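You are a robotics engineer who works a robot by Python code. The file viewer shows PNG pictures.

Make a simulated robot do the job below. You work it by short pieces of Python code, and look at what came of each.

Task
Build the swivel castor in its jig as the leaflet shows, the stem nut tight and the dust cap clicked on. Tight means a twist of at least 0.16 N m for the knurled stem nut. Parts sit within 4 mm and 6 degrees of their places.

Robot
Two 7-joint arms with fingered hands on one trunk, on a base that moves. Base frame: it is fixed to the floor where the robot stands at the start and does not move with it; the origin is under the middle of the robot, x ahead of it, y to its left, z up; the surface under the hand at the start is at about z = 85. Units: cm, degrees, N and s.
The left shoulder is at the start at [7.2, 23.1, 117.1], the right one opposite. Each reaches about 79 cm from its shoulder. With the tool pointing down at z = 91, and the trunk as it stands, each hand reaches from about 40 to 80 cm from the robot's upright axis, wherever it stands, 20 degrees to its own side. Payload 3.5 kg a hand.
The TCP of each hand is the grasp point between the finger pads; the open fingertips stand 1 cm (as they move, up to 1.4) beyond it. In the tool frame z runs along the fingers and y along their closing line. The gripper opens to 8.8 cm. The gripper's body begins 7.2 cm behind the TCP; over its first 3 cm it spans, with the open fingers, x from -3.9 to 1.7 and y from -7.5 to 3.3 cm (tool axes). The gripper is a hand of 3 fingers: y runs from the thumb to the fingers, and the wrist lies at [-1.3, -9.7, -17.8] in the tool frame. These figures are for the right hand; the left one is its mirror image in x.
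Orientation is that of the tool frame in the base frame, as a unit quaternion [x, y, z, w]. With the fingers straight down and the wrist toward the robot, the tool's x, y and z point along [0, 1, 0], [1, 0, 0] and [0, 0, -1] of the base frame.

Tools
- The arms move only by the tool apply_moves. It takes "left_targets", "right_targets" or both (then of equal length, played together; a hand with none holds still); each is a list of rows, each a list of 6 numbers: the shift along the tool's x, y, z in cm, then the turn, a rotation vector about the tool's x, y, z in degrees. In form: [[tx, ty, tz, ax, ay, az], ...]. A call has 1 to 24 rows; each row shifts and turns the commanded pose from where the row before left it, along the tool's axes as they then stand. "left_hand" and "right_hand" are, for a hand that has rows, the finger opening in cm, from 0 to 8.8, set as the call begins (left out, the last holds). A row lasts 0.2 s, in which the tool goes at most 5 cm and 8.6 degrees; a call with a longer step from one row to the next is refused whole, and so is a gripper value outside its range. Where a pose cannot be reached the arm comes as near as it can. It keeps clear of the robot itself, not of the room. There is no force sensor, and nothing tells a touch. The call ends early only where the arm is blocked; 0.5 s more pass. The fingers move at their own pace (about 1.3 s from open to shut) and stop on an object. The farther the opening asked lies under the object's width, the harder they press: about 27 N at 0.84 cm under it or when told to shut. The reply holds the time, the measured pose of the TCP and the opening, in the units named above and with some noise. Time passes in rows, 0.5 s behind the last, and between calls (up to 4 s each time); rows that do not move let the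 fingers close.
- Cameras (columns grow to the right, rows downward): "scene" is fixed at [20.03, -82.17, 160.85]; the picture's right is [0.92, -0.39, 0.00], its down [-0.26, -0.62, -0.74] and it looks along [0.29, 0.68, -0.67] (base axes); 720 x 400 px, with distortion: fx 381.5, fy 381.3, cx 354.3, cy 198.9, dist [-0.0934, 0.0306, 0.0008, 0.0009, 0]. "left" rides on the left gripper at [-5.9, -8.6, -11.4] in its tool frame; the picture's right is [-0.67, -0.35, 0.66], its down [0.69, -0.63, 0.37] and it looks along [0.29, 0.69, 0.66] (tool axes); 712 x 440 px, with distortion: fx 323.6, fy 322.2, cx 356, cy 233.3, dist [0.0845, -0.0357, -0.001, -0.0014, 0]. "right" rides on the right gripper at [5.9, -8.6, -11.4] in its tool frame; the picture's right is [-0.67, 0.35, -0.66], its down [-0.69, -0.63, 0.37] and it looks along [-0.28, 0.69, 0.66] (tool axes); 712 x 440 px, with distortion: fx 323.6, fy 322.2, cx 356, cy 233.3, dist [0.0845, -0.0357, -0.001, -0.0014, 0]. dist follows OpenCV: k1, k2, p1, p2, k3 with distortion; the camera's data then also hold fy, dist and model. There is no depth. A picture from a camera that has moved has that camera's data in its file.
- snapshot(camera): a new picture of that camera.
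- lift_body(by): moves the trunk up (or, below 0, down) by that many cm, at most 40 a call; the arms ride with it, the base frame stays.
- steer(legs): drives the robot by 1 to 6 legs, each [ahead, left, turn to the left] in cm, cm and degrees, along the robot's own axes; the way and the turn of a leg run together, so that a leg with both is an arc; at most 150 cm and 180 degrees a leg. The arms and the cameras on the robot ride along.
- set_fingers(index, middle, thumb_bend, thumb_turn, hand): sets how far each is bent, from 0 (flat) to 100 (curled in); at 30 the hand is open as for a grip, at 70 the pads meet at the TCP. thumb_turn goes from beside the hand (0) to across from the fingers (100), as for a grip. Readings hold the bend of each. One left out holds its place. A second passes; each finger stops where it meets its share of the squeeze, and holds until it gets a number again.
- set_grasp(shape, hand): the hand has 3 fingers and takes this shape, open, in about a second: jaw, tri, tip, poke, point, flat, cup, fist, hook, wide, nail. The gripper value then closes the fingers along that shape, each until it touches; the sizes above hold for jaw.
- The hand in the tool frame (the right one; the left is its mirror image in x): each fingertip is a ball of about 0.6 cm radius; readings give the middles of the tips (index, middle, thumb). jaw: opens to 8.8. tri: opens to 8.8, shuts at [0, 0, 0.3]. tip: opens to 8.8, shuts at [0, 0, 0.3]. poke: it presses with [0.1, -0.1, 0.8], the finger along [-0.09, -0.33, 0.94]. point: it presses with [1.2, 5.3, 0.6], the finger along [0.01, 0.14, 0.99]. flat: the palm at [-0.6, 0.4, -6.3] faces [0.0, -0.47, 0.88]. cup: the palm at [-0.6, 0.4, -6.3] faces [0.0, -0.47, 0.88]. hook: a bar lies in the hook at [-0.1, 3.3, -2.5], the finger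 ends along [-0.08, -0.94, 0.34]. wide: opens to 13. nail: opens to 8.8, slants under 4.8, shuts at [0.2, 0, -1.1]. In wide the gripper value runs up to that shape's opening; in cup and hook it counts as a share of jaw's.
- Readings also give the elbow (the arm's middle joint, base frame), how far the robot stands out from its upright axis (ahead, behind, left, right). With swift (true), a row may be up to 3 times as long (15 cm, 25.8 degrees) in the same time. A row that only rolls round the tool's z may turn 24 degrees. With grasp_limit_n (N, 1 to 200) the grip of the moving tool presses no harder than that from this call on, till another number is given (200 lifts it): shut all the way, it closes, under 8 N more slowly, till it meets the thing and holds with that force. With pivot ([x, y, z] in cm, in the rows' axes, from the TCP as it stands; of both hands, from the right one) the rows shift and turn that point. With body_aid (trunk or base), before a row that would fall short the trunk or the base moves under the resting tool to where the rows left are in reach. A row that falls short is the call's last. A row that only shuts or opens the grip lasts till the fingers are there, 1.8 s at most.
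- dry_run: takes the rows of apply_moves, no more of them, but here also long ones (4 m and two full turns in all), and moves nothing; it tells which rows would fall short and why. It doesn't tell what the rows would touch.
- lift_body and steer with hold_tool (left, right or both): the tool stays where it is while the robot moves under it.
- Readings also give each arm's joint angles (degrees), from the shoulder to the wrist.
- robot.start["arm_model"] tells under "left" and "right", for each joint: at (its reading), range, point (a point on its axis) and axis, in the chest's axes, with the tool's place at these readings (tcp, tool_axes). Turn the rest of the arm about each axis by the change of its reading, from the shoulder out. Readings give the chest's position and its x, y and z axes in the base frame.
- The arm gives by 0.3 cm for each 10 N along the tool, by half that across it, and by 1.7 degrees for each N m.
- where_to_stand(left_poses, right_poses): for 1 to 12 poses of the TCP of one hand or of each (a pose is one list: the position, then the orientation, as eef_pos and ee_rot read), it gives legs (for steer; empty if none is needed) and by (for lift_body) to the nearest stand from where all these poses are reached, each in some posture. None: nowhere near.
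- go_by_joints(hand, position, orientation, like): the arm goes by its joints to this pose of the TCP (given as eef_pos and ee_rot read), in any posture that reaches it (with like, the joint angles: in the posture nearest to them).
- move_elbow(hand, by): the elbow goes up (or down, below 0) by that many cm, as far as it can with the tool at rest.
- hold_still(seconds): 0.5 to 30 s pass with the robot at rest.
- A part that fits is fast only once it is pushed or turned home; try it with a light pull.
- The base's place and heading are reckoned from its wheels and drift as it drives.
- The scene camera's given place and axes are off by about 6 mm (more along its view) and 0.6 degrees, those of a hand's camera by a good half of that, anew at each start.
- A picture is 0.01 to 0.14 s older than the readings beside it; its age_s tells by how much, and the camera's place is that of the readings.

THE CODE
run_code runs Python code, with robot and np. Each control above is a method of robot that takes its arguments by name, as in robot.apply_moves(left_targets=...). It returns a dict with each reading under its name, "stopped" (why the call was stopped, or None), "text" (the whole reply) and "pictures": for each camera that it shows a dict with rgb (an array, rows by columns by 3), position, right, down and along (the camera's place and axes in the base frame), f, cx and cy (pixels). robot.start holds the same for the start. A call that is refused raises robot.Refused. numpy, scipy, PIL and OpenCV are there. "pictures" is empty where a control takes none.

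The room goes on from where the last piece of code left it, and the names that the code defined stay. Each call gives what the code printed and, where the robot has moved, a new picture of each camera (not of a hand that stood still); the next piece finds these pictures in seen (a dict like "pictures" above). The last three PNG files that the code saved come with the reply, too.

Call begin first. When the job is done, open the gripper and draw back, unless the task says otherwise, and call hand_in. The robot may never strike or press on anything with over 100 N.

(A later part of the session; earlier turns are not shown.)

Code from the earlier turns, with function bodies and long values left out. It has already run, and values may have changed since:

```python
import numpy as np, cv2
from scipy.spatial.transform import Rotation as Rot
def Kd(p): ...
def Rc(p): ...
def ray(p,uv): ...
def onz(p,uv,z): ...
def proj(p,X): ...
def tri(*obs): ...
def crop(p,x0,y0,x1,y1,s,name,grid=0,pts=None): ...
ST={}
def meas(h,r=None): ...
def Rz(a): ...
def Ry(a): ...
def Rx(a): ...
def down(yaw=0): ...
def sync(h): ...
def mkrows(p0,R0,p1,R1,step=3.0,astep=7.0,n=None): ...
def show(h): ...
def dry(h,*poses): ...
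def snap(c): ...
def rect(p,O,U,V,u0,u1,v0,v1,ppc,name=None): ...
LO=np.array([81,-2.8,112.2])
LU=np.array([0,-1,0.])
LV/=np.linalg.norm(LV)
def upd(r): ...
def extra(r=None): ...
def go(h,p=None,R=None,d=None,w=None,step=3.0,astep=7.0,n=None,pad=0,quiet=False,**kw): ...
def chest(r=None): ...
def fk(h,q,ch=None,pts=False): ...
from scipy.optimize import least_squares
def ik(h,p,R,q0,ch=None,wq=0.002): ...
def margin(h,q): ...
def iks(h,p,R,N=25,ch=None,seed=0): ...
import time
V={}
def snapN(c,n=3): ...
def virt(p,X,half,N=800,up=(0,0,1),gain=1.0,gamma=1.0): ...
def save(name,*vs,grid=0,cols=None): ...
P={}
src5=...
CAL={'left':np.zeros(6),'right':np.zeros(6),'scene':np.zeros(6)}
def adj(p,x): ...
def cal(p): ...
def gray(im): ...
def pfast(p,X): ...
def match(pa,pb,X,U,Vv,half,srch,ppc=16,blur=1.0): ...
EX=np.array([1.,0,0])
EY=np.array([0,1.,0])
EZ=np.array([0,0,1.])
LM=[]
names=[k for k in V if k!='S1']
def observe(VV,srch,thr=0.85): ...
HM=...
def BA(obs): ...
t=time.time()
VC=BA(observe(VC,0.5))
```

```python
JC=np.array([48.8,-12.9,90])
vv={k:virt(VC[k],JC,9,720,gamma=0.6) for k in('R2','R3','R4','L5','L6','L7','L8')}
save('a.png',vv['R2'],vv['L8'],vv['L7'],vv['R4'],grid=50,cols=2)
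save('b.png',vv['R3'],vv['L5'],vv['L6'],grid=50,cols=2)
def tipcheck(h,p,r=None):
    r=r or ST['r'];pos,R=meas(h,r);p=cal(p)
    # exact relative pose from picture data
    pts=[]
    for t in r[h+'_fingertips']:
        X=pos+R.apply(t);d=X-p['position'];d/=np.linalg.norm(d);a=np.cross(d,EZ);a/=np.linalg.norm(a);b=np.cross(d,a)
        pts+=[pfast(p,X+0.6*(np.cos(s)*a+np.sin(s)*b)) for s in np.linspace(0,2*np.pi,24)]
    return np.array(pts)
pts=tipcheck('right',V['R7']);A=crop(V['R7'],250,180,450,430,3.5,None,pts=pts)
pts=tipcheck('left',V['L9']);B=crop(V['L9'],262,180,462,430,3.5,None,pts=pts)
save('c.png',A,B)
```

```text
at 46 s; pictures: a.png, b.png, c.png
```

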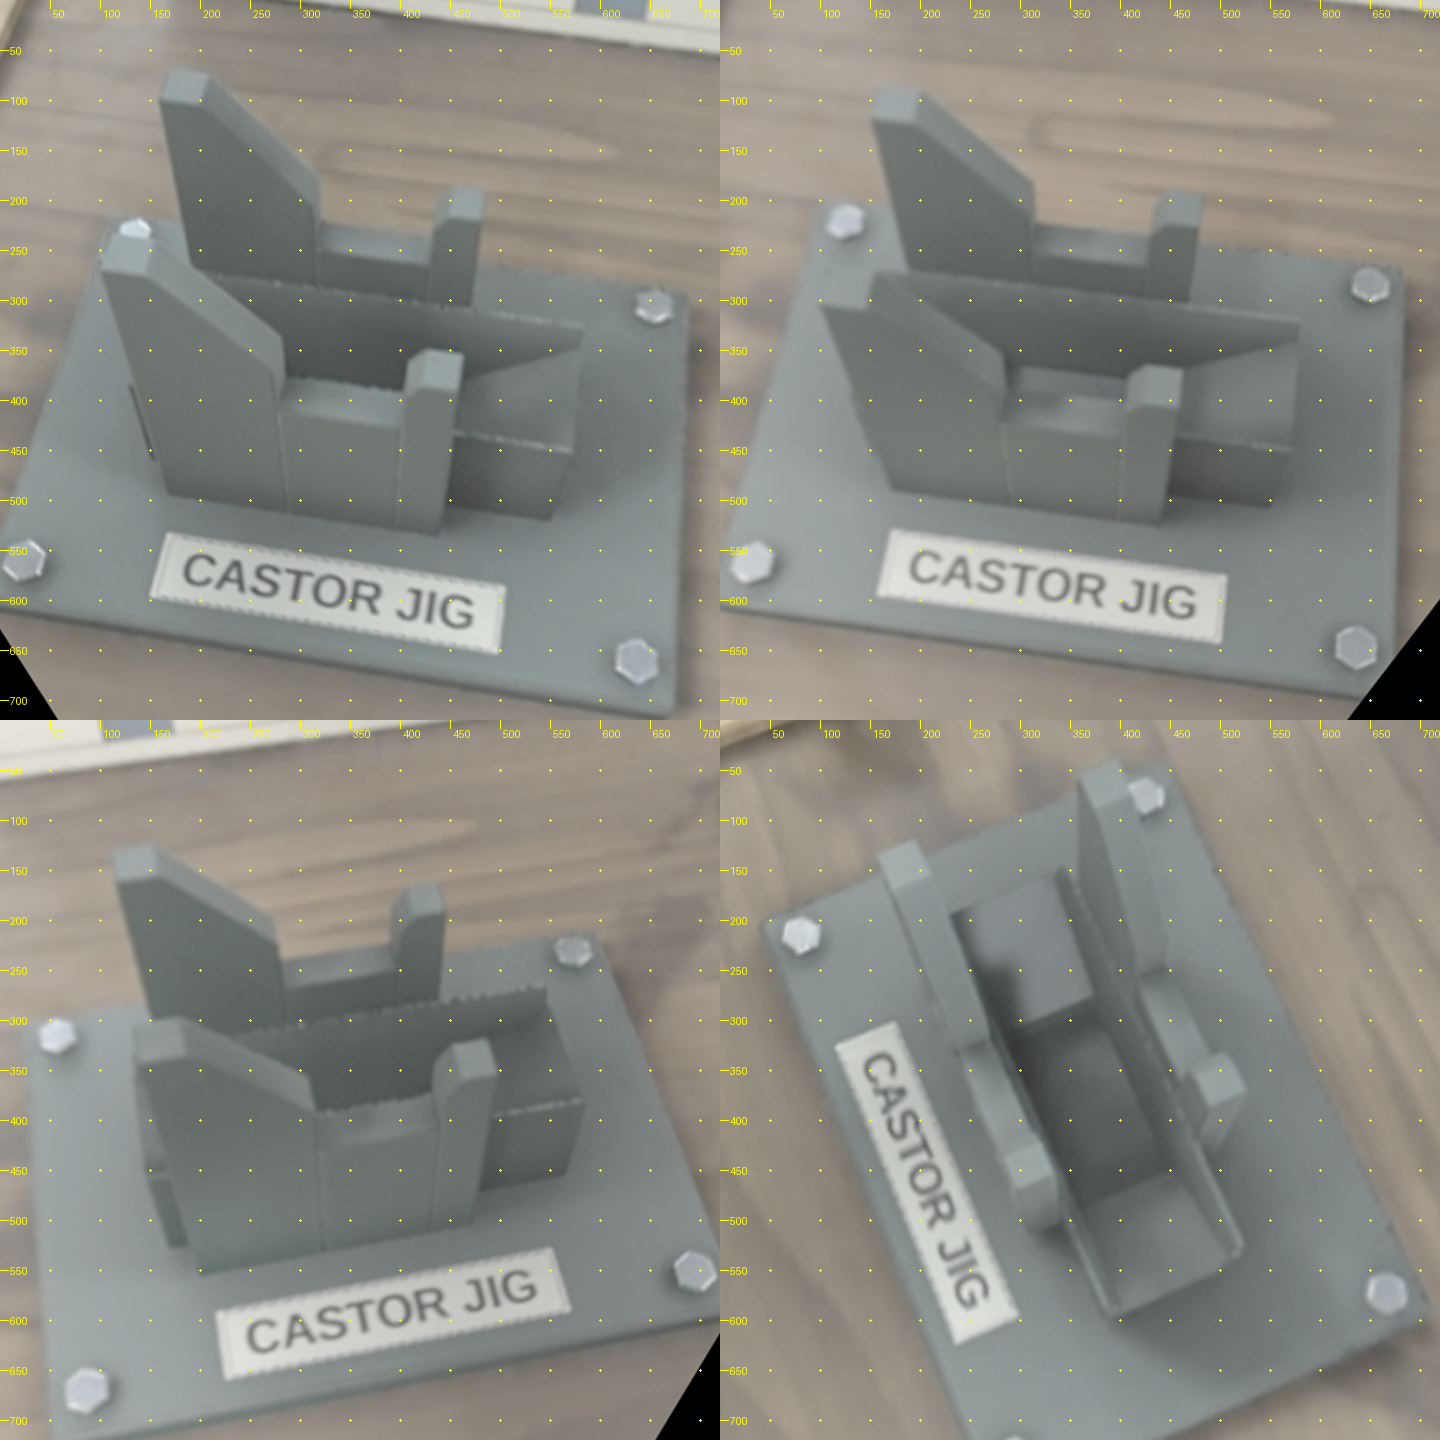

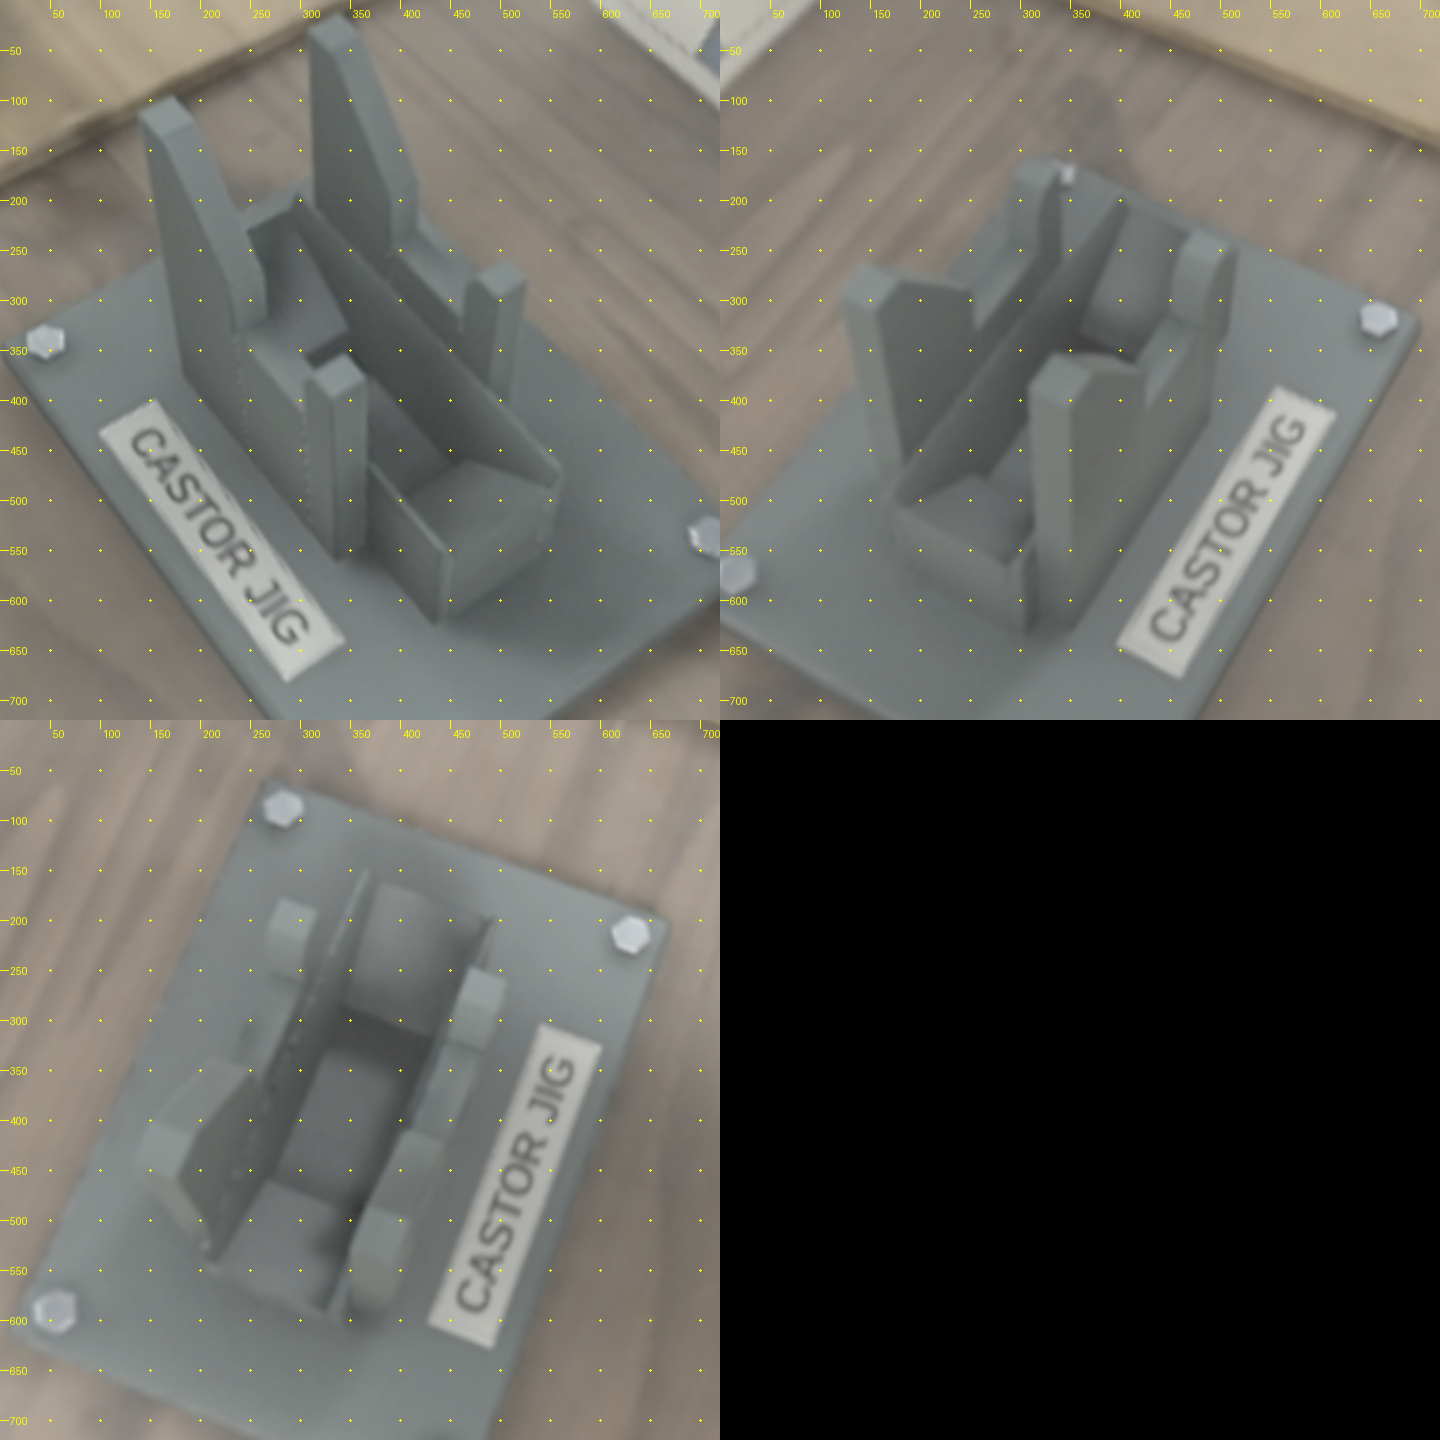

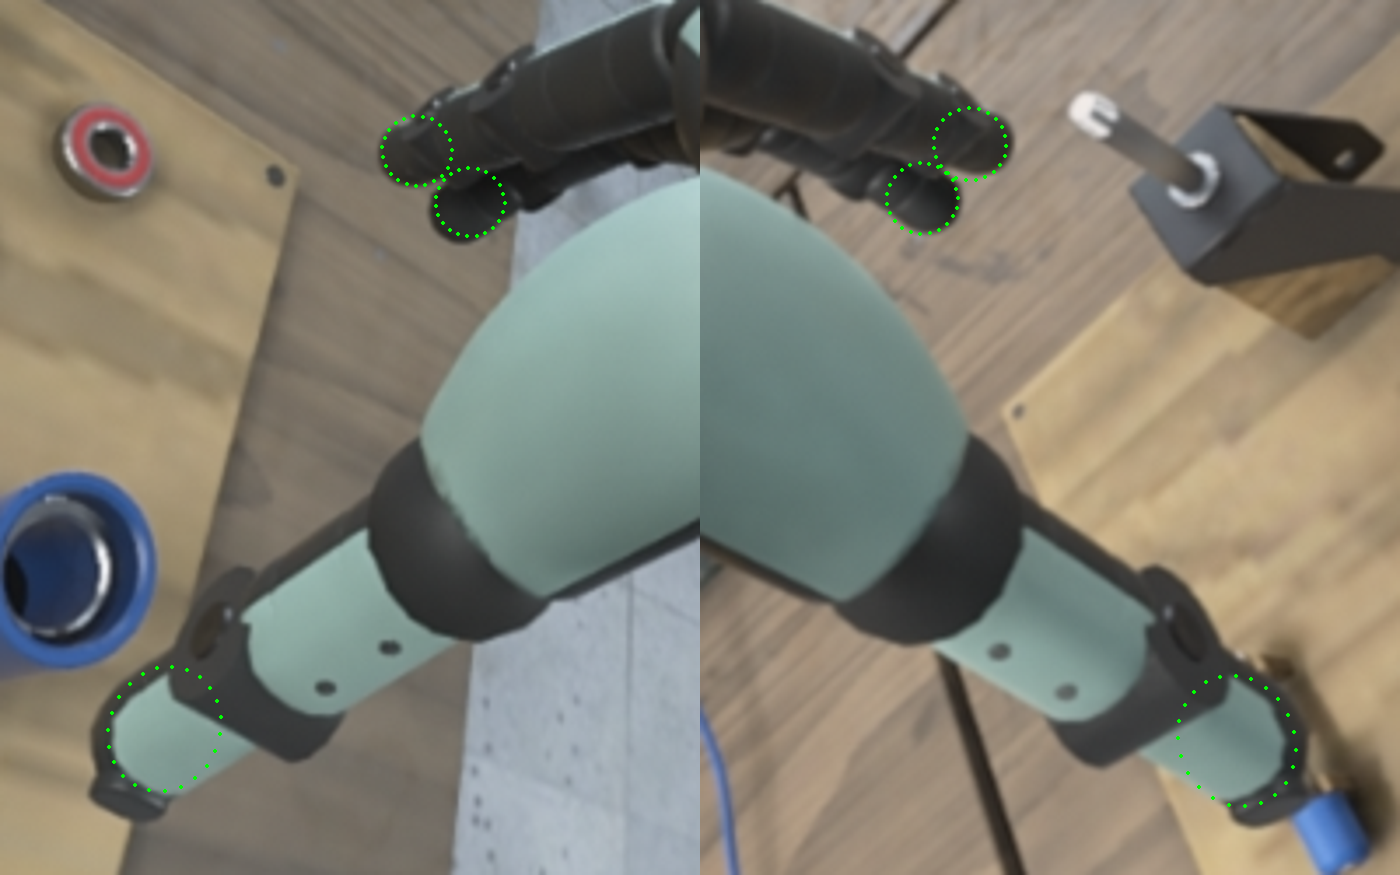

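```python
def T(vv,**o):
    X,e=tri(*[(vv[k],(u%720,v%720)) for k,(u,v) in o.items()]);return np.round(X,2),e
print('s1',T(vv,R2=(24,560),L8=(752,563),L7=(87,1390),R4=(801,935),R3=(45,341)))
print('s2',T(vv,R2=(636,661),L8=(1356,647),L7=(694,1271),L5=(1378,318),L6=(631,934)))
print('s3',T(vv,R2=(654,305),L8=(1370,285),L7=(574,951),R4=(1386,1293),L6=(283,807)))
print('s4',T(vv,L8=(846,221),L7=(57,1035),R4=(1146,795),L6=(55,1310)))
print('front tall top outer',T(vv,R2=(101,269),L8=(820,305),L7=(138,1063),R4=(878,852),R3=(138,116)))
print('front tall top in',T(vv,R2=(149,274),L8=(870,309),L7=(187,1058),R4=(895,890),R3=(159,137)))
print('back tall top',T(vv,R2=(159,98),L8=(870,119),L7=(117,881),R4=(1077,773),R3=(308,33)))
print('front bottom L',T(vv,R2=(169,495),L8=(890,489),L7=(201,1275),R3=(185,375)))
print('front bottom R',T(vv,R2=(440,535),L8=(1161,526),L7=(472,1223),R3=(338,560)))
print('front notch L',T(vv,R2=(277,411),L8=(1000,421),L7=(317,1149),R4=(958,1053)))
print('front notch R',T(vv,R2=(400,429),L8=(1123,435),L7=(437,1130)))
print('back notch L',T(vv,R2=(316,249),L8=(1032,252),L7=(286,987),R4=(1138,980)))
print('back notch R',T(vv,R2=(430,264),L8=(1148,265),L7=(395,975)))
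print('front short top R',T(vv,R2=(458,393),L8=(1180,408),L7=(497,1075),R3=(334,400)))
print('cradle front R top',T(vv,R2=(573,450),L8=(1291,449),L7=(585,1102),R4=(1113,1312),R3=(442,550)))
print('cradle back R top',T(vv,R2=(582,326),L8=(1299,321),L7=(545,987),R4=(1243,1250),R3=(563,470)))
print('cradle back L top',T(vv,R4=(1062,868),R3=(298,192),L8=(874,270)))
print('label',T(vv,R2=(150,597),L8=(876,595),L7=(225,1381)),T(vv,R2=(500,654),L8=(1221,642),L7=(572,1310)))
WC=np.array([45.7,12.5,92]);vw={k:virt(VC[k],WC,8,720,gamma=0.7) for k in('L1','L9','L3','L4')}
save('a.png',*vw.values(),grid=50,cols=2)
FC=np.array([59,15,95]);vf={k:virt(VC[k],FC,9,720,gamma=0.55) for k in('L1','L2','L3','L4')}
save('b.png',*vf.values(),grid=50,cols=2)
PC=np.array([47,27.5,88]);vp={k:virt(VC[k],PC,4.5,720,gamma=0.7) for k in('L1','L2','L3','L4')}
save('c.png',*vp.values(),grid=50,cols=2)
```

```text
s1 (array([43.52, -5.01, 86.33]), [0.7, 0.4, 0.4, 0.6, 0.2])
s2 (array([ 43.6 , -20.74,  86.35]), [0.8, 0.5, 0.7, 0.2, 0.6])
s3 (array([ 54.36, -20.68,  86.36]), [0.9, 1.1, 0.7, 0.5, 1.1])
s4 (array([54.33, -4.94, 86.3 ]), [0.4, 0.3, 0.3, 0.3])
front tall top outer (array([46.19, -8.06, 96.17]), [2.7, 3.5, 0.6, 2.7, 1.5])
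front tall top in (array([46.19, -9.03, 96.23]), [4.3, 4.1, 4.2, 3.5, 3.6])
back tall top (array([50.81, -8.06, 96.21]), [3.0, 3.1, 1.1, 1.6, 1.9])
front bottom L (array([46.19, -8.09, 85.93]), [1.3, 1.6, 0.9, 0.8])
front bottom R (array([ 46.19, -15.47,  86.1 ]), [1.4, 1.0, 1.2, 2.1])
front notch L (array([ 46.24, -11.42,  91.44]), [0.6, 0.6, 1.9, 1.4])
front notch R (array([ 46.44, -14.26,  91.09]), [0.2, 0.3, 0.4])
back notch L (array([ 50.94, -11.43,  91.41]), [1.4, 2.5, 1.4, 1.7])
back notch R (array([ 51.16, -14.27,  91.05]), [3.4, 0.3, 3.2])
front short top R (array([ 46.23, -15.44,  93.46]), [1.6, 1.2, 1.3, 2.0])
cradle front R top (array([ 47.24, -18.34,  89.82]), [2.0, 1.5, 2.7, 5.6, 4.0])
cradle back R top (array([ 50.81, -18.3 ,  89.88]), [1.7, 1.6, 1.6, 2.8, 2.0])
cradle back L top (array([50.69, -7.33, 89.91]), [5.5, 3.3, 5.1])
label (array([43.27, -8.33, 85.86]), [0.9, 0.9, 0.7]) (array([ 43.34, -17.41,  85.92]), [1.4, 1.6, 0.3])
at 46 s; pictures: a.png, b.png, c.png
```

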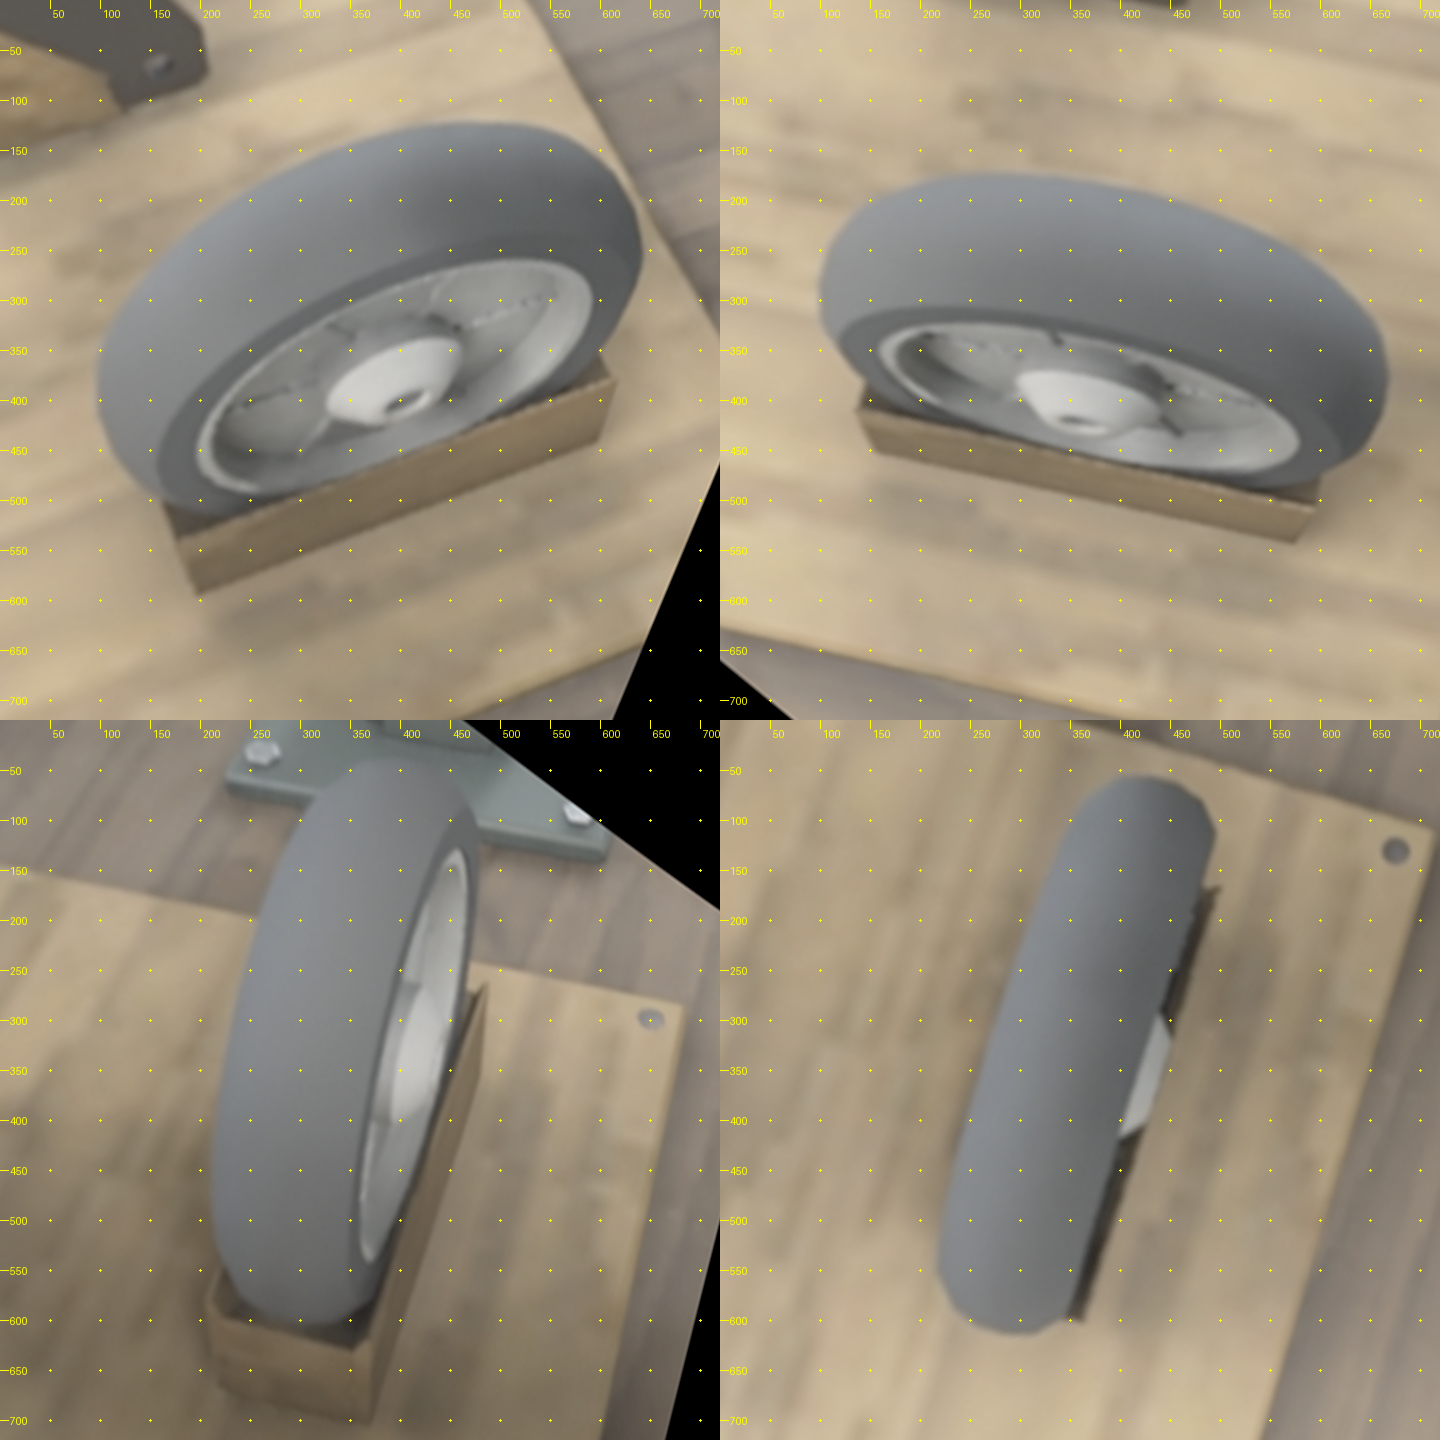

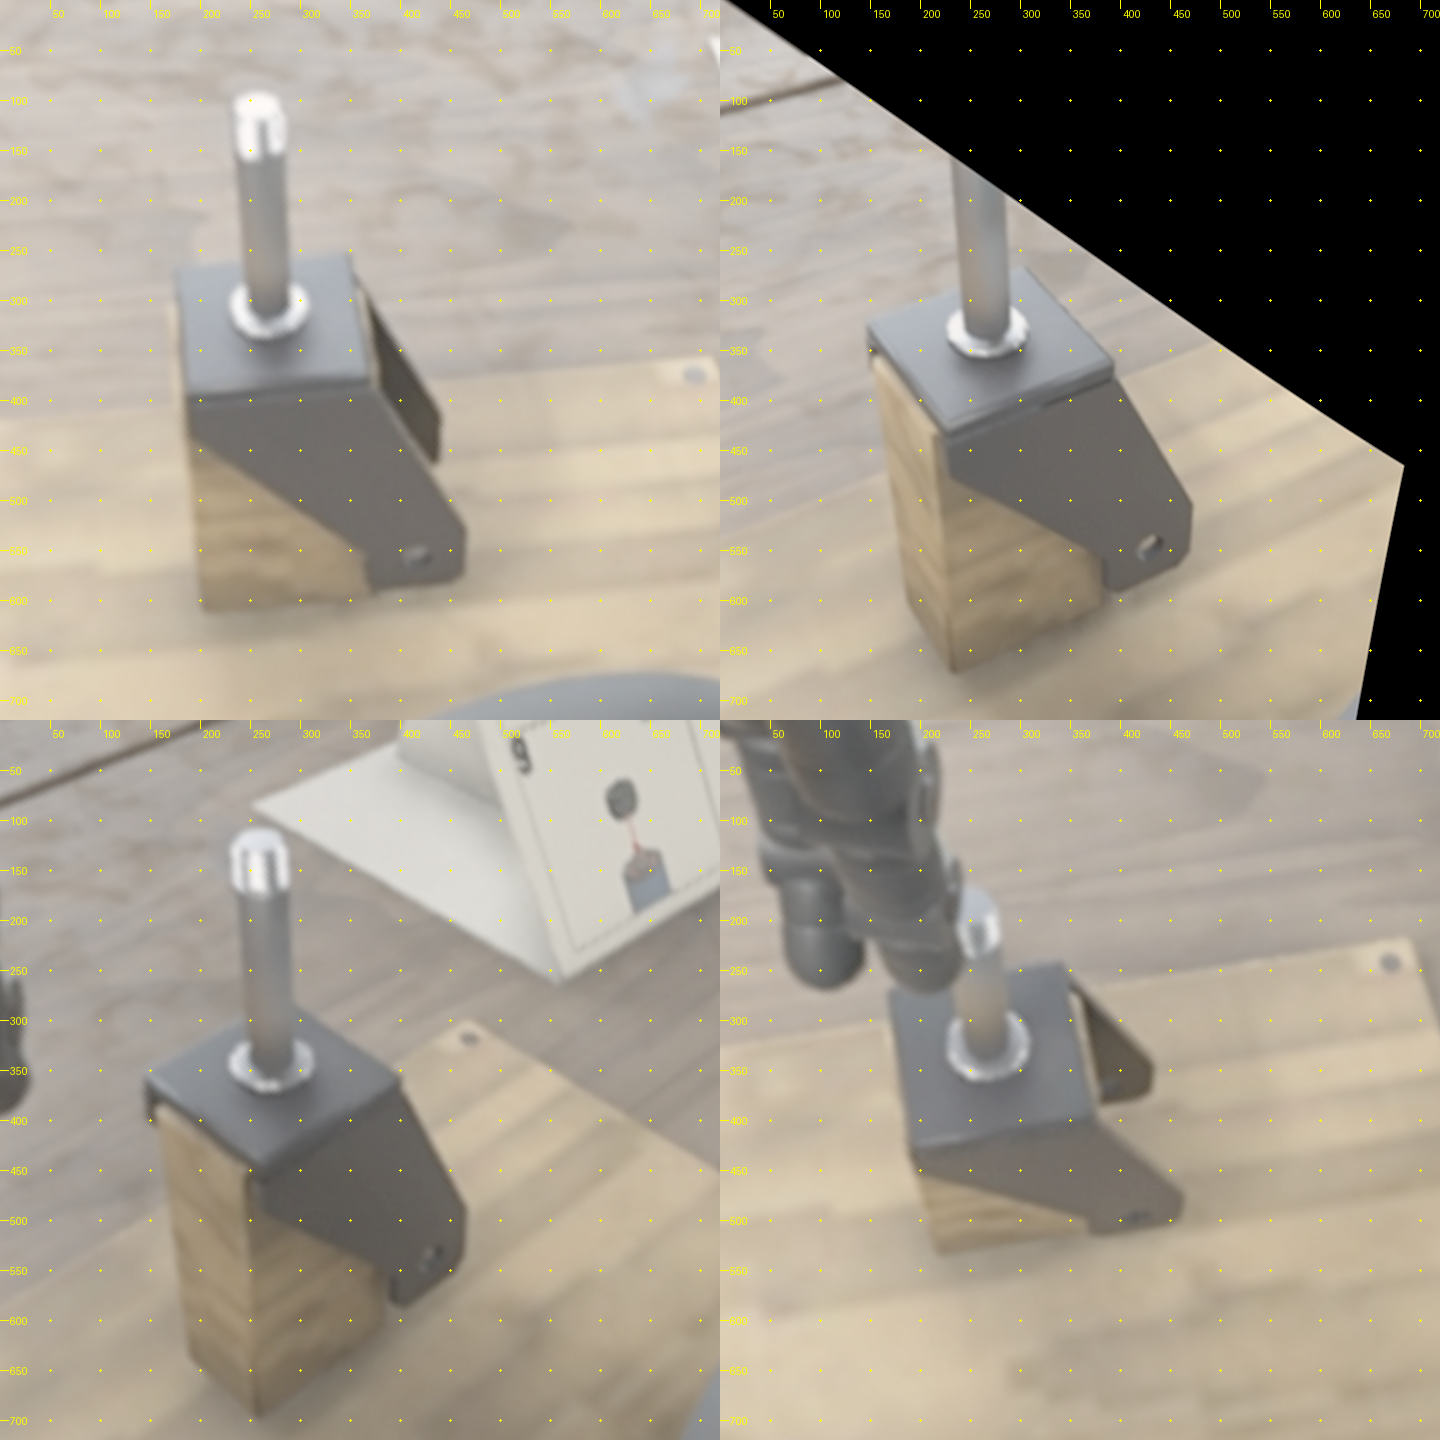

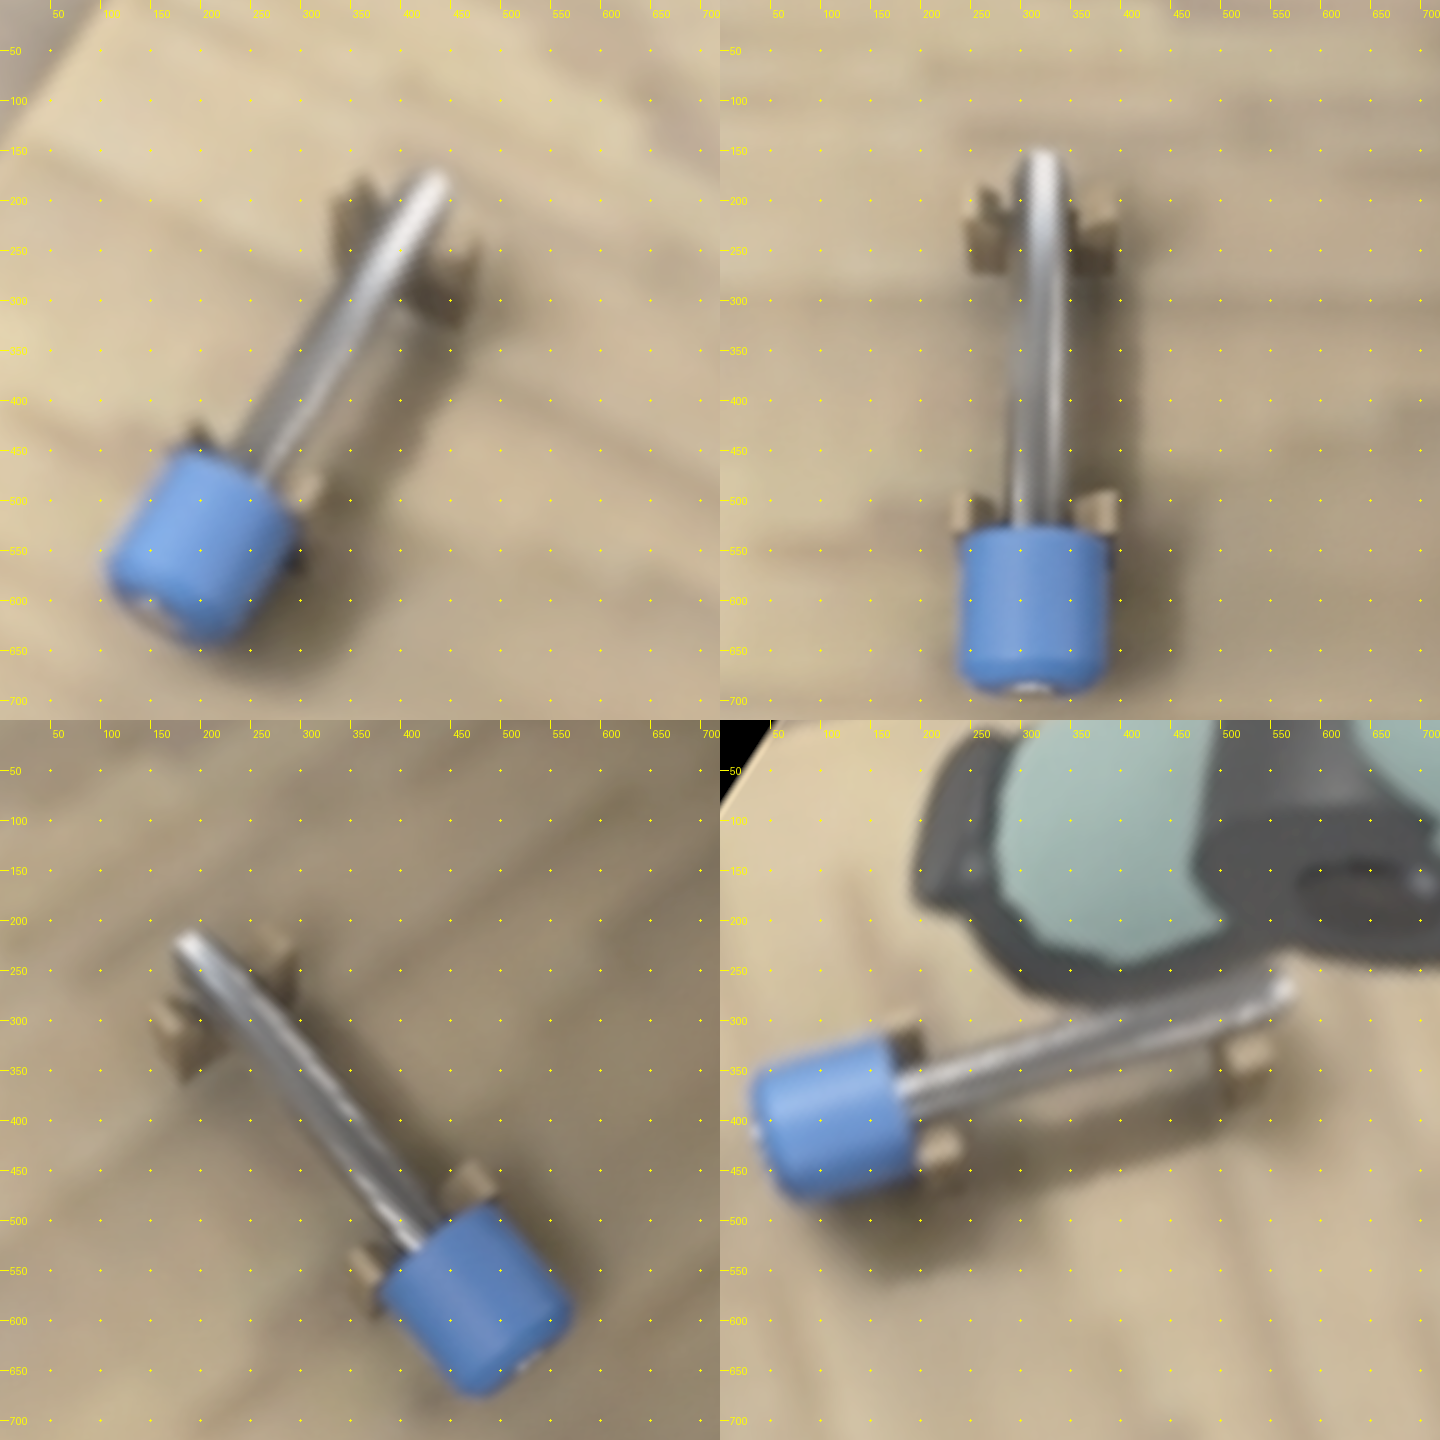

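```python
print('wheel hole',T(vw,L1=(405,402),L9=(1078,424)))
print('crad FL top',T(vw,L1=(180,538),L9=(857,408),L3=(372,1342)))
print('crad FR top',T(vw,L1=(616,381),L9=(1315,507),L3=(487,985),L4=(1221,886)))
print('crad FL bot',T(vw,L1=(196,594),L9=(875,451),L3=(372,1424)))
print('crad FR bot',T(vw,L1=(598,442),L9=(1294,543)))
print('stem top',T(vf,L1=(259,108),L3=(259,846)))
print('collar',T(vf,L1=(269,301),L2=(987,328),L3=(271,1060),L4=(988,1042)))
print('crown FL',T(vf,L1=(187,388),L2=(946,430),L3=(260,1170),L4=(911,1148)))
print('crown FR',T(vf,L1=(371,379),L2=(1114,366),L3=(401,1079),L4=(1096,1120)))
print('crown BL',T(vf,L1=(175,266),L2=(866,326),L3=(146,1079),L4=(888,993)))
print('crown BR',T(vf,L1=(349,255),L2=(1026,267),L4=(1061,961)))
print('hole',T(vf,L1=(417,556),L2=(1150,547),L3=(431,1257),L4=(1138,1217)))
print('leg bl',T(vf,L1=(370,591),L2=(1110,594),L3=(397,1308),L4=(1092,1235)))
print('leg tr',T(vf,L1=(466,525),L2=(1192,503),L3=(467,1208),L4=(1184,1192)))
print('leg br',T(vf,L1=(463,578),L2=(1188,558),L3=(462,1265),L4=(1181,1218)))
print('block FL',T(vf,L1=(203,611),L2=(952,673),L3=(260,1417),L4=(940,1254)))
print('pin tip',T(vp,L1=(440,175),L2=(1043,150),L3=(180,935),L4=(1296,985)))
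print('pin end',T(vp,L1=(150,610),L2=(1031,687),L3=(525,1368),L4=(756,1135)))
RC=np.array([52,-44,87])
save('a.png',rect(VC['R5'],[62,-34,87.0],-EY,-EX,0,20,0,22,36),rect(VC['R7'],[62,-34,87.0],-EY,-EX,0,20,0,22,36))
vr={k:virt(VC[k],[55,-43,87],8,720,gamma=0.7) for k in('R5','R6','R7','R1')}
save('b.png',*vr.values(),grid=50,cols=2)
vs={k:virt(VC[k],[46,-44.5,88],9,720,gamma=0.6) for k in('R5','R6','R7','R1')}
save('c.png',*vs.values(),grid=50,cols=2)
```

```text
wheel hole (array([44.01, 12.15, 92.89]), [0.3, 0.3])
crad FL top (array([44.03, 17.52, 89.77]), [2.4, 2.0, 4.6])
crad FR top (array([44.07,  6.59, 89.65]), [2.9, 4.6, 0.4, 1.9])
crad FL bot (array([43.95, 17.52, 86.09]), [1.0, 1.1, 1.7])
crad FR bot (array([44.06,  6.55, 85.9 ]), [1.1, 1.1])
stem top (array([ 59.88,  17.13, 102.24]), [1.8, 1.9])
collar (array([59.77, 17.16, 96.42]), [3.8, 1.8, 1.3, 2.2])
crown FL (array([57.61, 19.34, 95.81]), [5.1, 0.9, 3.3, 2.6])
crown FR (array([57.56, 14.91, 95.81]), [0.6, 0.2, 3.2, 2.9])
crown BL (array([61.82, 19.42, 95.95]), [4.7, 1.2, 3.1, 2.5])
crown BR (array([61.86, 14.95, 96.03]), [1.6, 1.1, 1.2])
hole (array([57.51, 13.62, 88.68]), [1.3, 0.2, 1.9, 2.7])
leg bl (array([57.57, 14.88, 87.38]), [2.5, 0.7, 2.5, 0.5])
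leg tr (array([57.55, 12.29, 89.73]), [2.4, 1.4, 1.9, 0.5])
leg br (array([57.66, 12.21, 87.25]), [2.3, 1.8, 2.1, 1.2])
block FL (array([58.2 , 19.52, 86.19]), [2.2, 1.9, 1.6, 2.7])
pin tip (array([50.05, 28.04, 87.57]), [1.6, 2.1, 2.9, 2.4])
pin end (array([42.93, 28.08, 87.66]), [1.7, 4.2, 2.3, 0.6])
at 46 s; pictures: a.png, b.png, c.png
```

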